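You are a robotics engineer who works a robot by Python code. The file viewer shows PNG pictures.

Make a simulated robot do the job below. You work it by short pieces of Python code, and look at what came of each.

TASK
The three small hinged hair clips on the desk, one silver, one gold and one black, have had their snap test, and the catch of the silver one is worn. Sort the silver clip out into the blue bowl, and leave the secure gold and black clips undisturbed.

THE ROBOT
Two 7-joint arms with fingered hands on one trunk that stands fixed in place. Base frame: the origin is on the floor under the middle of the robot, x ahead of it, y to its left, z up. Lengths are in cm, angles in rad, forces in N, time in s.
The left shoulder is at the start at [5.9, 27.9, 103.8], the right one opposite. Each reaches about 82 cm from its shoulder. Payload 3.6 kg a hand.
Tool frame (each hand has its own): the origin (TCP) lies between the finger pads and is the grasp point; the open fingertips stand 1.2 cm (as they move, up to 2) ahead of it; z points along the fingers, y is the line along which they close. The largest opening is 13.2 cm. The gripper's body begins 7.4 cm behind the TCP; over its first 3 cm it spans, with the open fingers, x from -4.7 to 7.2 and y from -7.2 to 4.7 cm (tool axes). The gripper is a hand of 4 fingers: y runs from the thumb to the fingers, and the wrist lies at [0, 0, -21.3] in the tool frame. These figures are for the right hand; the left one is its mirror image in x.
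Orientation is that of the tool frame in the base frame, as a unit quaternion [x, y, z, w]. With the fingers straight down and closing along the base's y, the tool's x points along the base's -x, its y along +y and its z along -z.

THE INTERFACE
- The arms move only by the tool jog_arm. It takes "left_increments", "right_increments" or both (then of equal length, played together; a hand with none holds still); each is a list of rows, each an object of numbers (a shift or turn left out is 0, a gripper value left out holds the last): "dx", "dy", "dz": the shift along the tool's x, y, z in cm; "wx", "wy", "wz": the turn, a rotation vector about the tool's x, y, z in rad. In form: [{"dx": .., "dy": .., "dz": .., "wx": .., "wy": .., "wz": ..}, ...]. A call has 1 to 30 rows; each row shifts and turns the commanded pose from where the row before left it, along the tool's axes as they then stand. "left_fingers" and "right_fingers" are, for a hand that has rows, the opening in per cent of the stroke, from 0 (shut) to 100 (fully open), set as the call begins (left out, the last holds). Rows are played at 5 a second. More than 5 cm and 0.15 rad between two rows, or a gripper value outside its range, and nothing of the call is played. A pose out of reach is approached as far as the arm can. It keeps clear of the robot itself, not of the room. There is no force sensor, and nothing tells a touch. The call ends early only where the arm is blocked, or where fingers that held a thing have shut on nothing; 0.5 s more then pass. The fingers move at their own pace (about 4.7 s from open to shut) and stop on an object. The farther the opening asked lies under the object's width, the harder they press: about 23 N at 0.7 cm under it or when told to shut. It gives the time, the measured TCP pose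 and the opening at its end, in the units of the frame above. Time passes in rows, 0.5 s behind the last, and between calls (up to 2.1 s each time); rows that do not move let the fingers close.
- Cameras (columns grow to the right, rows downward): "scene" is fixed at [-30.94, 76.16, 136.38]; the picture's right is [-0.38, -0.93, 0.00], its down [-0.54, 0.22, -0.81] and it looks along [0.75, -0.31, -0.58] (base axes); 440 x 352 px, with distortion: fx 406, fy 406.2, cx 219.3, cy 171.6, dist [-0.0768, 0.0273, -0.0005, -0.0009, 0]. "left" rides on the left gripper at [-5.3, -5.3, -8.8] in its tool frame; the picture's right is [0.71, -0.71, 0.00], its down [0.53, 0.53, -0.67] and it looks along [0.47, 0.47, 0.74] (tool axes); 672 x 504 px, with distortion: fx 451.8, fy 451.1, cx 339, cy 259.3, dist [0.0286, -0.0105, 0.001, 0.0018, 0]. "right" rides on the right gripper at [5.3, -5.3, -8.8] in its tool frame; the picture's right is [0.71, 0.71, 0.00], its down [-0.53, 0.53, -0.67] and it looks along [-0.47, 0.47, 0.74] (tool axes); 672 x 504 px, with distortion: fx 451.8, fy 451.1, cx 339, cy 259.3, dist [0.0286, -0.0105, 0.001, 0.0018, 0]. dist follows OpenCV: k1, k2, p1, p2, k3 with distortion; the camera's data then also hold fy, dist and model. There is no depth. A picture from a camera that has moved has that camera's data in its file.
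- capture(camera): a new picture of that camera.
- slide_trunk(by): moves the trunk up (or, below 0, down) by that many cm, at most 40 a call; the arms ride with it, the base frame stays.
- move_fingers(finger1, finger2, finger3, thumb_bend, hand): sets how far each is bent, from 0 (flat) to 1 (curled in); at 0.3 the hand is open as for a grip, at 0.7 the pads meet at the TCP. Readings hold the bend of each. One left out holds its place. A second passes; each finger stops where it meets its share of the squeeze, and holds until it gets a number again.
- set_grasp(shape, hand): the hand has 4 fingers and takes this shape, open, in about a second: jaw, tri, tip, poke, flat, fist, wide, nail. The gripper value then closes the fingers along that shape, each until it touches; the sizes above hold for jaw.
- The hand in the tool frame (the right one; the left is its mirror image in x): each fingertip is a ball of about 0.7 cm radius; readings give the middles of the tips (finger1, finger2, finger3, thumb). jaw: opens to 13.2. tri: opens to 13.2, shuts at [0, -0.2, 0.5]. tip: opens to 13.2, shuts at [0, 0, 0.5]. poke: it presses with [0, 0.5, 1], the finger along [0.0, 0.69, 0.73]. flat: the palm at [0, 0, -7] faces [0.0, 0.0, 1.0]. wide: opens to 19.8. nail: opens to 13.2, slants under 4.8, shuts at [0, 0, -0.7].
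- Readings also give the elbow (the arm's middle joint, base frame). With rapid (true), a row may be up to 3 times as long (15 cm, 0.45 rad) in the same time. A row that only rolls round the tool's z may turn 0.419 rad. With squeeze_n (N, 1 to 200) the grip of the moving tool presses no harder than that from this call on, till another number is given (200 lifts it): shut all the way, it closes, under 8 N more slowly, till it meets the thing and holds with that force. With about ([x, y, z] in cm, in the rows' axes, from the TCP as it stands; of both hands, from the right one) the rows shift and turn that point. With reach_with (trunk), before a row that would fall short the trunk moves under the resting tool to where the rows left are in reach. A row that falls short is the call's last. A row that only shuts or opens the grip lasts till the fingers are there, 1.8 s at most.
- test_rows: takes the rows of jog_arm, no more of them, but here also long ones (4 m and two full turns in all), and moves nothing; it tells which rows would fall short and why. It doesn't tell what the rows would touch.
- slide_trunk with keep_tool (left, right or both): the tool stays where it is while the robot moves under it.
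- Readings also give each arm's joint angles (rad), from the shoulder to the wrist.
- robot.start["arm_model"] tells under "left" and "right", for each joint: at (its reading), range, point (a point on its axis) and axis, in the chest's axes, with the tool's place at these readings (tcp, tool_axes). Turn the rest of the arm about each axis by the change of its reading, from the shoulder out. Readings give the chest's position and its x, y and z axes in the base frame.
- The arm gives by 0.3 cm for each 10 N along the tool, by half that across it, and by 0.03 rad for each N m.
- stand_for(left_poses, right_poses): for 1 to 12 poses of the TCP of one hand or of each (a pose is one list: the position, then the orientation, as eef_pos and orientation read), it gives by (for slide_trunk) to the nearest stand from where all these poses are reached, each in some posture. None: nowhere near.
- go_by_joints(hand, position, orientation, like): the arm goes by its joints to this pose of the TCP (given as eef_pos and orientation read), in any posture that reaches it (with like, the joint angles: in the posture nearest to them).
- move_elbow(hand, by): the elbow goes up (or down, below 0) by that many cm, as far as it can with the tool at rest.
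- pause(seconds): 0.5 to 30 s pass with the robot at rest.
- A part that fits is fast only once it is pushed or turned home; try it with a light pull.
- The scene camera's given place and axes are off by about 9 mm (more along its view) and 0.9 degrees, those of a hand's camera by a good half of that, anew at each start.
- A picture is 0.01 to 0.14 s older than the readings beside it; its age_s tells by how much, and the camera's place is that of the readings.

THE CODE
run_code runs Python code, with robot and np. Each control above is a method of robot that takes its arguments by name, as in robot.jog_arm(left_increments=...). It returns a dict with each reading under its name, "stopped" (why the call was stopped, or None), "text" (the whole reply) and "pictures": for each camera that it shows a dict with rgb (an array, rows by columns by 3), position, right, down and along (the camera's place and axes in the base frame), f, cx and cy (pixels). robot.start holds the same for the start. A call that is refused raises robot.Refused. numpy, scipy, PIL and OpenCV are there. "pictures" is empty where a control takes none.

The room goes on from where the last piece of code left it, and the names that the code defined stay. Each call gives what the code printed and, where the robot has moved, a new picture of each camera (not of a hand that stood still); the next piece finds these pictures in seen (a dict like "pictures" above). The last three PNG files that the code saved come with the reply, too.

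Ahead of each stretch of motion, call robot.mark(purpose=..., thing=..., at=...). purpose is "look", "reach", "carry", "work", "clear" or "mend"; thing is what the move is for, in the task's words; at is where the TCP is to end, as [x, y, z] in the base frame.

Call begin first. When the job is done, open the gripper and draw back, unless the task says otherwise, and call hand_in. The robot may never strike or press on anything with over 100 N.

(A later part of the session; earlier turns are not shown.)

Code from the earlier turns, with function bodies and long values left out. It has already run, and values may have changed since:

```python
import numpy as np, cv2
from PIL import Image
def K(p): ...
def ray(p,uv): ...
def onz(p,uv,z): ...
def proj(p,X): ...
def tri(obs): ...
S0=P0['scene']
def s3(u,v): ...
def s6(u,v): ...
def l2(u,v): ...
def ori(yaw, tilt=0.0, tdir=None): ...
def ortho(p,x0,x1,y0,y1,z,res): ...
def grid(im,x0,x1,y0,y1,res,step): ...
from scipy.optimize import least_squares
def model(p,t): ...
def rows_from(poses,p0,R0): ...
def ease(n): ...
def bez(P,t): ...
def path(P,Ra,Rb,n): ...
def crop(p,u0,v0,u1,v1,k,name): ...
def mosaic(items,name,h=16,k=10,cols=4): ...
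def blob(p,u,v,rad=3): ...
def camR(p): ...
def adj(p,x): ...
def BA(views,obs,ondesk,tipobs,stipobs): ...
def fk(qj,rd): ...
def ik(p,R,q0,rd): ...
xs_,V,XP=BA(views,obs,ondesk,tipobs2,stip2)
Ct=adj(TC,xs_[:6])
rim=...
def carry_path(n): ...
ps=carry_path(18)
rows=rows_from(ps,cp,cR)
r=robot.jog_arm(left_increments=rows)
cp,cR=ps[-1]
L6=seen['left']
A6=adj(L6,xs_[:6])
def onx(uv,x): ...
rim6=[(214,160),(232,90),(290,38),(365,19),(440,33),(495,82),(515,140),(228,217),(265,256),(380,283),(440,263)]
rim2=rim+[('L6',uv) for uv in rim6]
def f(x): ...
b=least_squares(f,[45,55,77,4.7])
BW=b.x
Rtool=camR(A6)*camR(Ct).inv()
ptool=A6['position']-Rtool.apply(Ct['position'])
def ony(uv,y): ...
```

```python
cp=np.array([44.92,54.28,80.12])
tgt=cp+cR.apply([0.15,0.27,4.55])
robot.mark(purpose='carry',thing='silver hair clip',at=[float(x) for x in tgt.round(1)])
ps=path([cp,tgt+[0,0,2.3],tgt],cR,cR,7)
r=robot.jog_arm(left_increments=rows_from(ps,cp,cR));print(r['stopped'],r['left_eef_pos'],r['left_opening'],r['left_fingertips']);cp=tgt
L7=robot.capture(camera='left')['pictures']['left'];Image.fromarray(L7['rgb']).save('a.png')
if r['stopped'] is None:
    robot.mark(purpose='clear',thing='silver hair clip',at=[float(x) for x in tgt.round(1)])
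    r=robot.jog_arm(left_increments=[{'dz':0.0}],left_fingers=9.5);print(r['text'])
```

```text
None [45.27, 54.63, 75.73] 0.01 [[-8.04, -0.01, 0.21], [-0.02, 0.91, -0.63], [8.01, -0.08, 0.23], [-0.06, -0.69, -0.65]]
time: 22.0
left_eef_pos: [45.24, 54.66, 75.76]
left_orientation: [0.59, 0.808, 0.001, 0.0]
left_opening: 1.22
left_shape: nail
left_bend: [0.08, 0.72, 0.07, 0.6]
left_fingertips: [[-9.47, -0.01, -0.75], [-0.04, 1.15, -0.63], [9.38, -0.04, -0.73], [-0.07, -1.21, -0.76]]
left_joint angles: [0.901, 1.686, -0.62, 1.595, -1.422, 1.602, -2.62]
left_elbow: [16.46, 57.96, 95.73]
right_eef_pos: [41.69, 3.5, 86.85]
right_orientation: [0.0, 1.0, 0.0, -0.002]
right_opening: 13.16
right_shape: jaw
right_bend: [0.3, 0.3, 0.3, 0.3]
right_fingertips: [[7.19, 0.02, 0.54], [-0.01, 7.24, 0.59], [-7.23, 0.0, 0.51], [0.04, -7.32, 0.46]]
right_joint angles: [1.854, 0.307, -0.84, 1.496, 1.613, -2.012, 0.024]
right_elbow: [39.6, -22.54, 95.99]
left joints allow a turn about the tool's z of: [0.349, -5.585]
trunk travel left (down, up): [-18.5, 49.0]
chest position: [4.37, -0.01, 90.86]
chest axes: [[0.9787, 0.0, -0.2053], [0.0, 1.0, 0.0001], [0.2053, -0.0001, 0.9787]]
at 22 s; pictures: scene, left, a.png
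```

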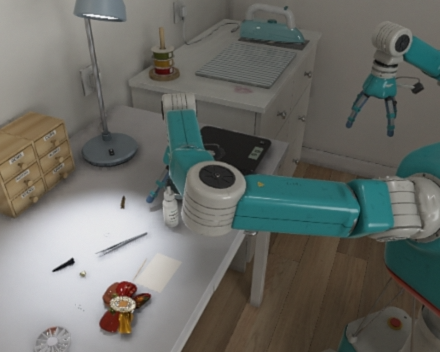

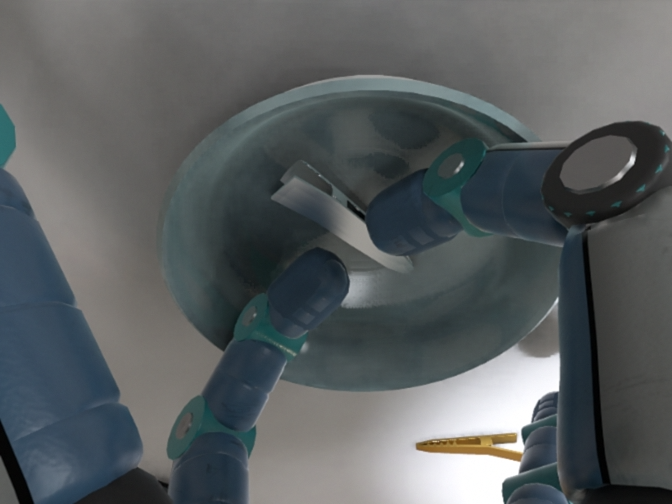

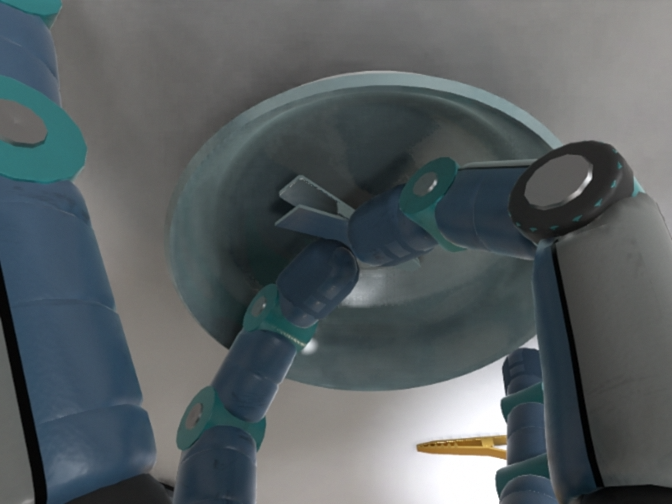

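```python
L8=seen['left']
end=np.array([43.5,45.5,88.0])
robot.mark(purpose='clear',thing='silver hair clip',at=[float(x) for x in end])
up=cp+[0,0,4.5]
r=robot.jog_arm(left_increments=[{'dz':-0.7},{'dz':-1.6},{'dz':-2.2}]);print(r['stopped'],r['left_eef_pos']);cp=up
L9=robot.capture(camera='left')['pictures']['left'];Image.fromarray(L9['rgb']).save('a.png')
ps=path([cp,cp+[0,-1.5,4.5],end],cR,cR,9);rows=rows_from(ps,cp,cR)
t=robot.test_rows(left_increments=rows);print(t['text'])
if r['stopped'] is None and t['text'].startswith('every row'):
    r=robot.jog_arm(left_increments=rows,left_fingers=50);print(r['text']);cp=end
```

```text
None [45.3, 54.57, 80.2]
every row is in reach
left fingertips at the last pose, as now bent (base frame): [[46.5, 36.4, 88.9], [44.8, 46.0, 88.7], [40.6, 54.7, 88.9], [42.3, 45.2, 88.7]]
time: 25.8
left_eef_pos: [43.57, 45.47, 88.01]
left_orientation: [0.59, 0.808, 0.001, 0.0]
left_opening: 6.63
left_shape: nail
left_bend: [0.05, 0.51, 0.06, 0.46]
left_fingertips: [[-9.58, 0.05, -0.89], [-0.01, 4.08, 0.18], [9.57, -0.06, -0.89], [-0.1, -4.02, 0.3]]
left_joint angles: [1.33, 1.649, -0.648, 1.744, -1.297, 1.936, -2.3]
left_elbow: [19.41, 56.39, 98.39]
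right_eef_pos: [41.7, 3.51, 86.85]
right_orientation: [0.0, 1.0, 0.0, -0.002]
right_opening: 13.16
right_shape: jaw
right_bend: [0.3, 0.3, 0.3, 0.3]
right_fingertips: [[7.19, 0.02, 0.54], [-0.01, 7.24, 0.59], [-7.23, 0.0, 0.51], [0.04, -7.32, 0.46]]
right_joint angles: [1.857, 0.307, -0.838, 1.494, 1.614, -2.014, 0.026]
right_elbow: [39.48, -22.49, 95.92]
left joints allow a turn about the tool's z of: [0.698, -5.236]
trunk travel left (down, up): [-18.5, 49.0]
chest position: [4.35, -0.02, 90.65]
chest axes: [[0.9783, 0.0, -0.2073], [0.0, 1.0, 0.0], [0.2073, 0.0, 0.9783]]
at 26 s; pictures: scene, left, a.png
```

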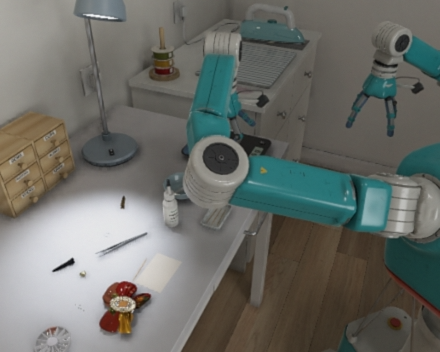

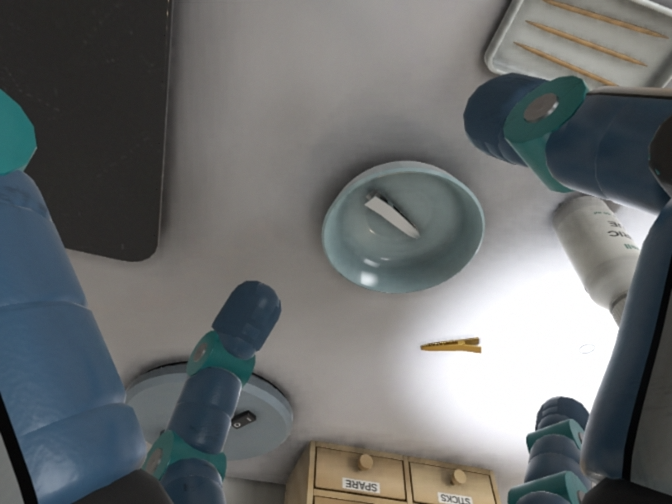

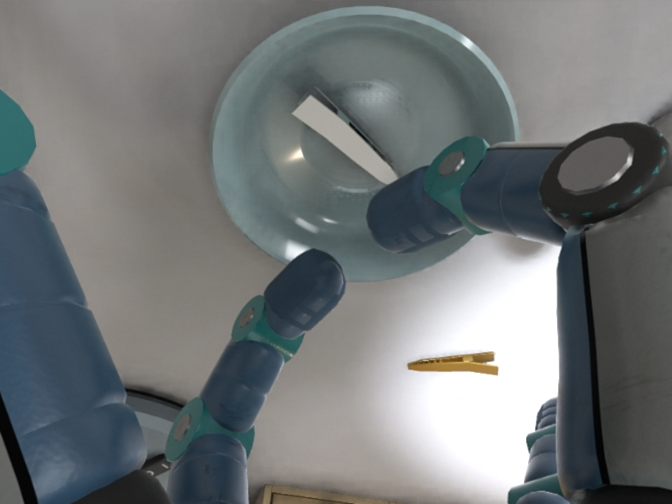

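```python
Se=seen['scene']
a,b_=[cv2.resize(p['rgb'][120:350,20:250],None,fx=3,fy=3,interpolation=cv2.INTER_CUBIC) for p in (S0,Se)]
Image.fromarray(np.hstack([a,b_])).save('a.png')
Image.fromarray(np.clip(np.abs(a.astype(int)-b_)*4,0,255).astype('u1')).save('b.png')
A9=adj(L9,xs_[:6])
def fit(A,uvs):
    P=np.array([onz(A,uv,BW[2])[:2] for uv in uvs]);return least_squares(lambda x:np.linalg.norm(P-x,axis=1)-BW[3],BW[:2]).x
print(fit(A9,[(212,150),(365,10),(517,130),(365,281)])-fit(A6,[(214,160),(365,19),(515,140),(380,283)]))
print(fit(adj(L8,xs_[:6]),[(161,245),(365,80),(362,391)])-fit(adj(L7,xs_[:6]),[(167,240),(365,75),(362,390)]))
```

```text
[ 0.34207206 -0.02296664]
[0.18213899 0.07014837]
at 26 s; pictures: a.png, b.png
```

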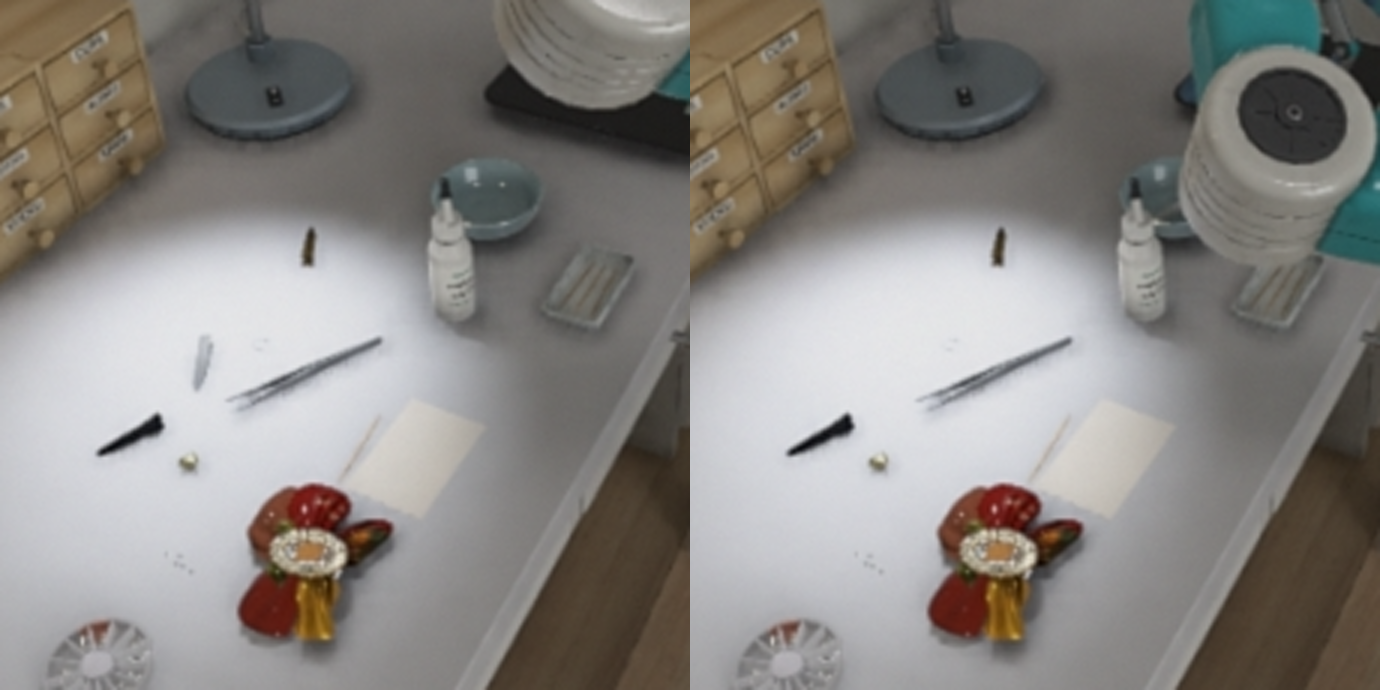

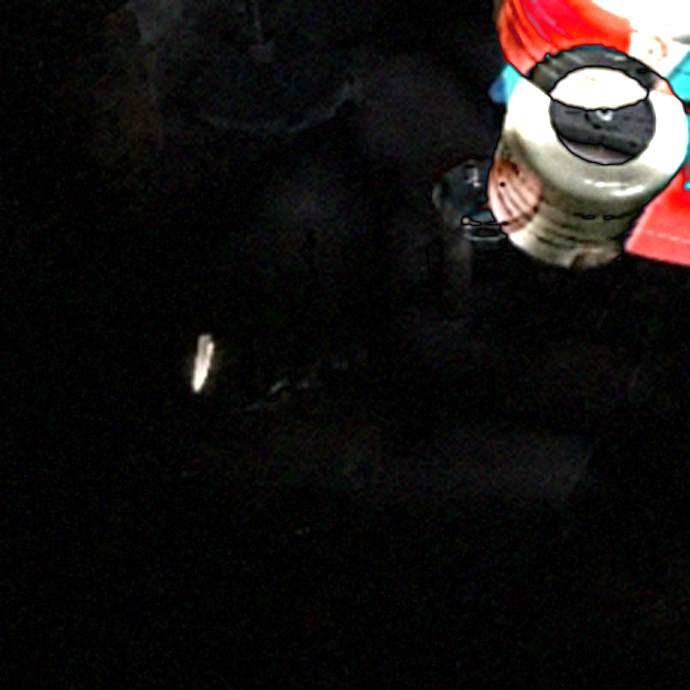

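Request:
hand_in()

```text
Handed in.
```

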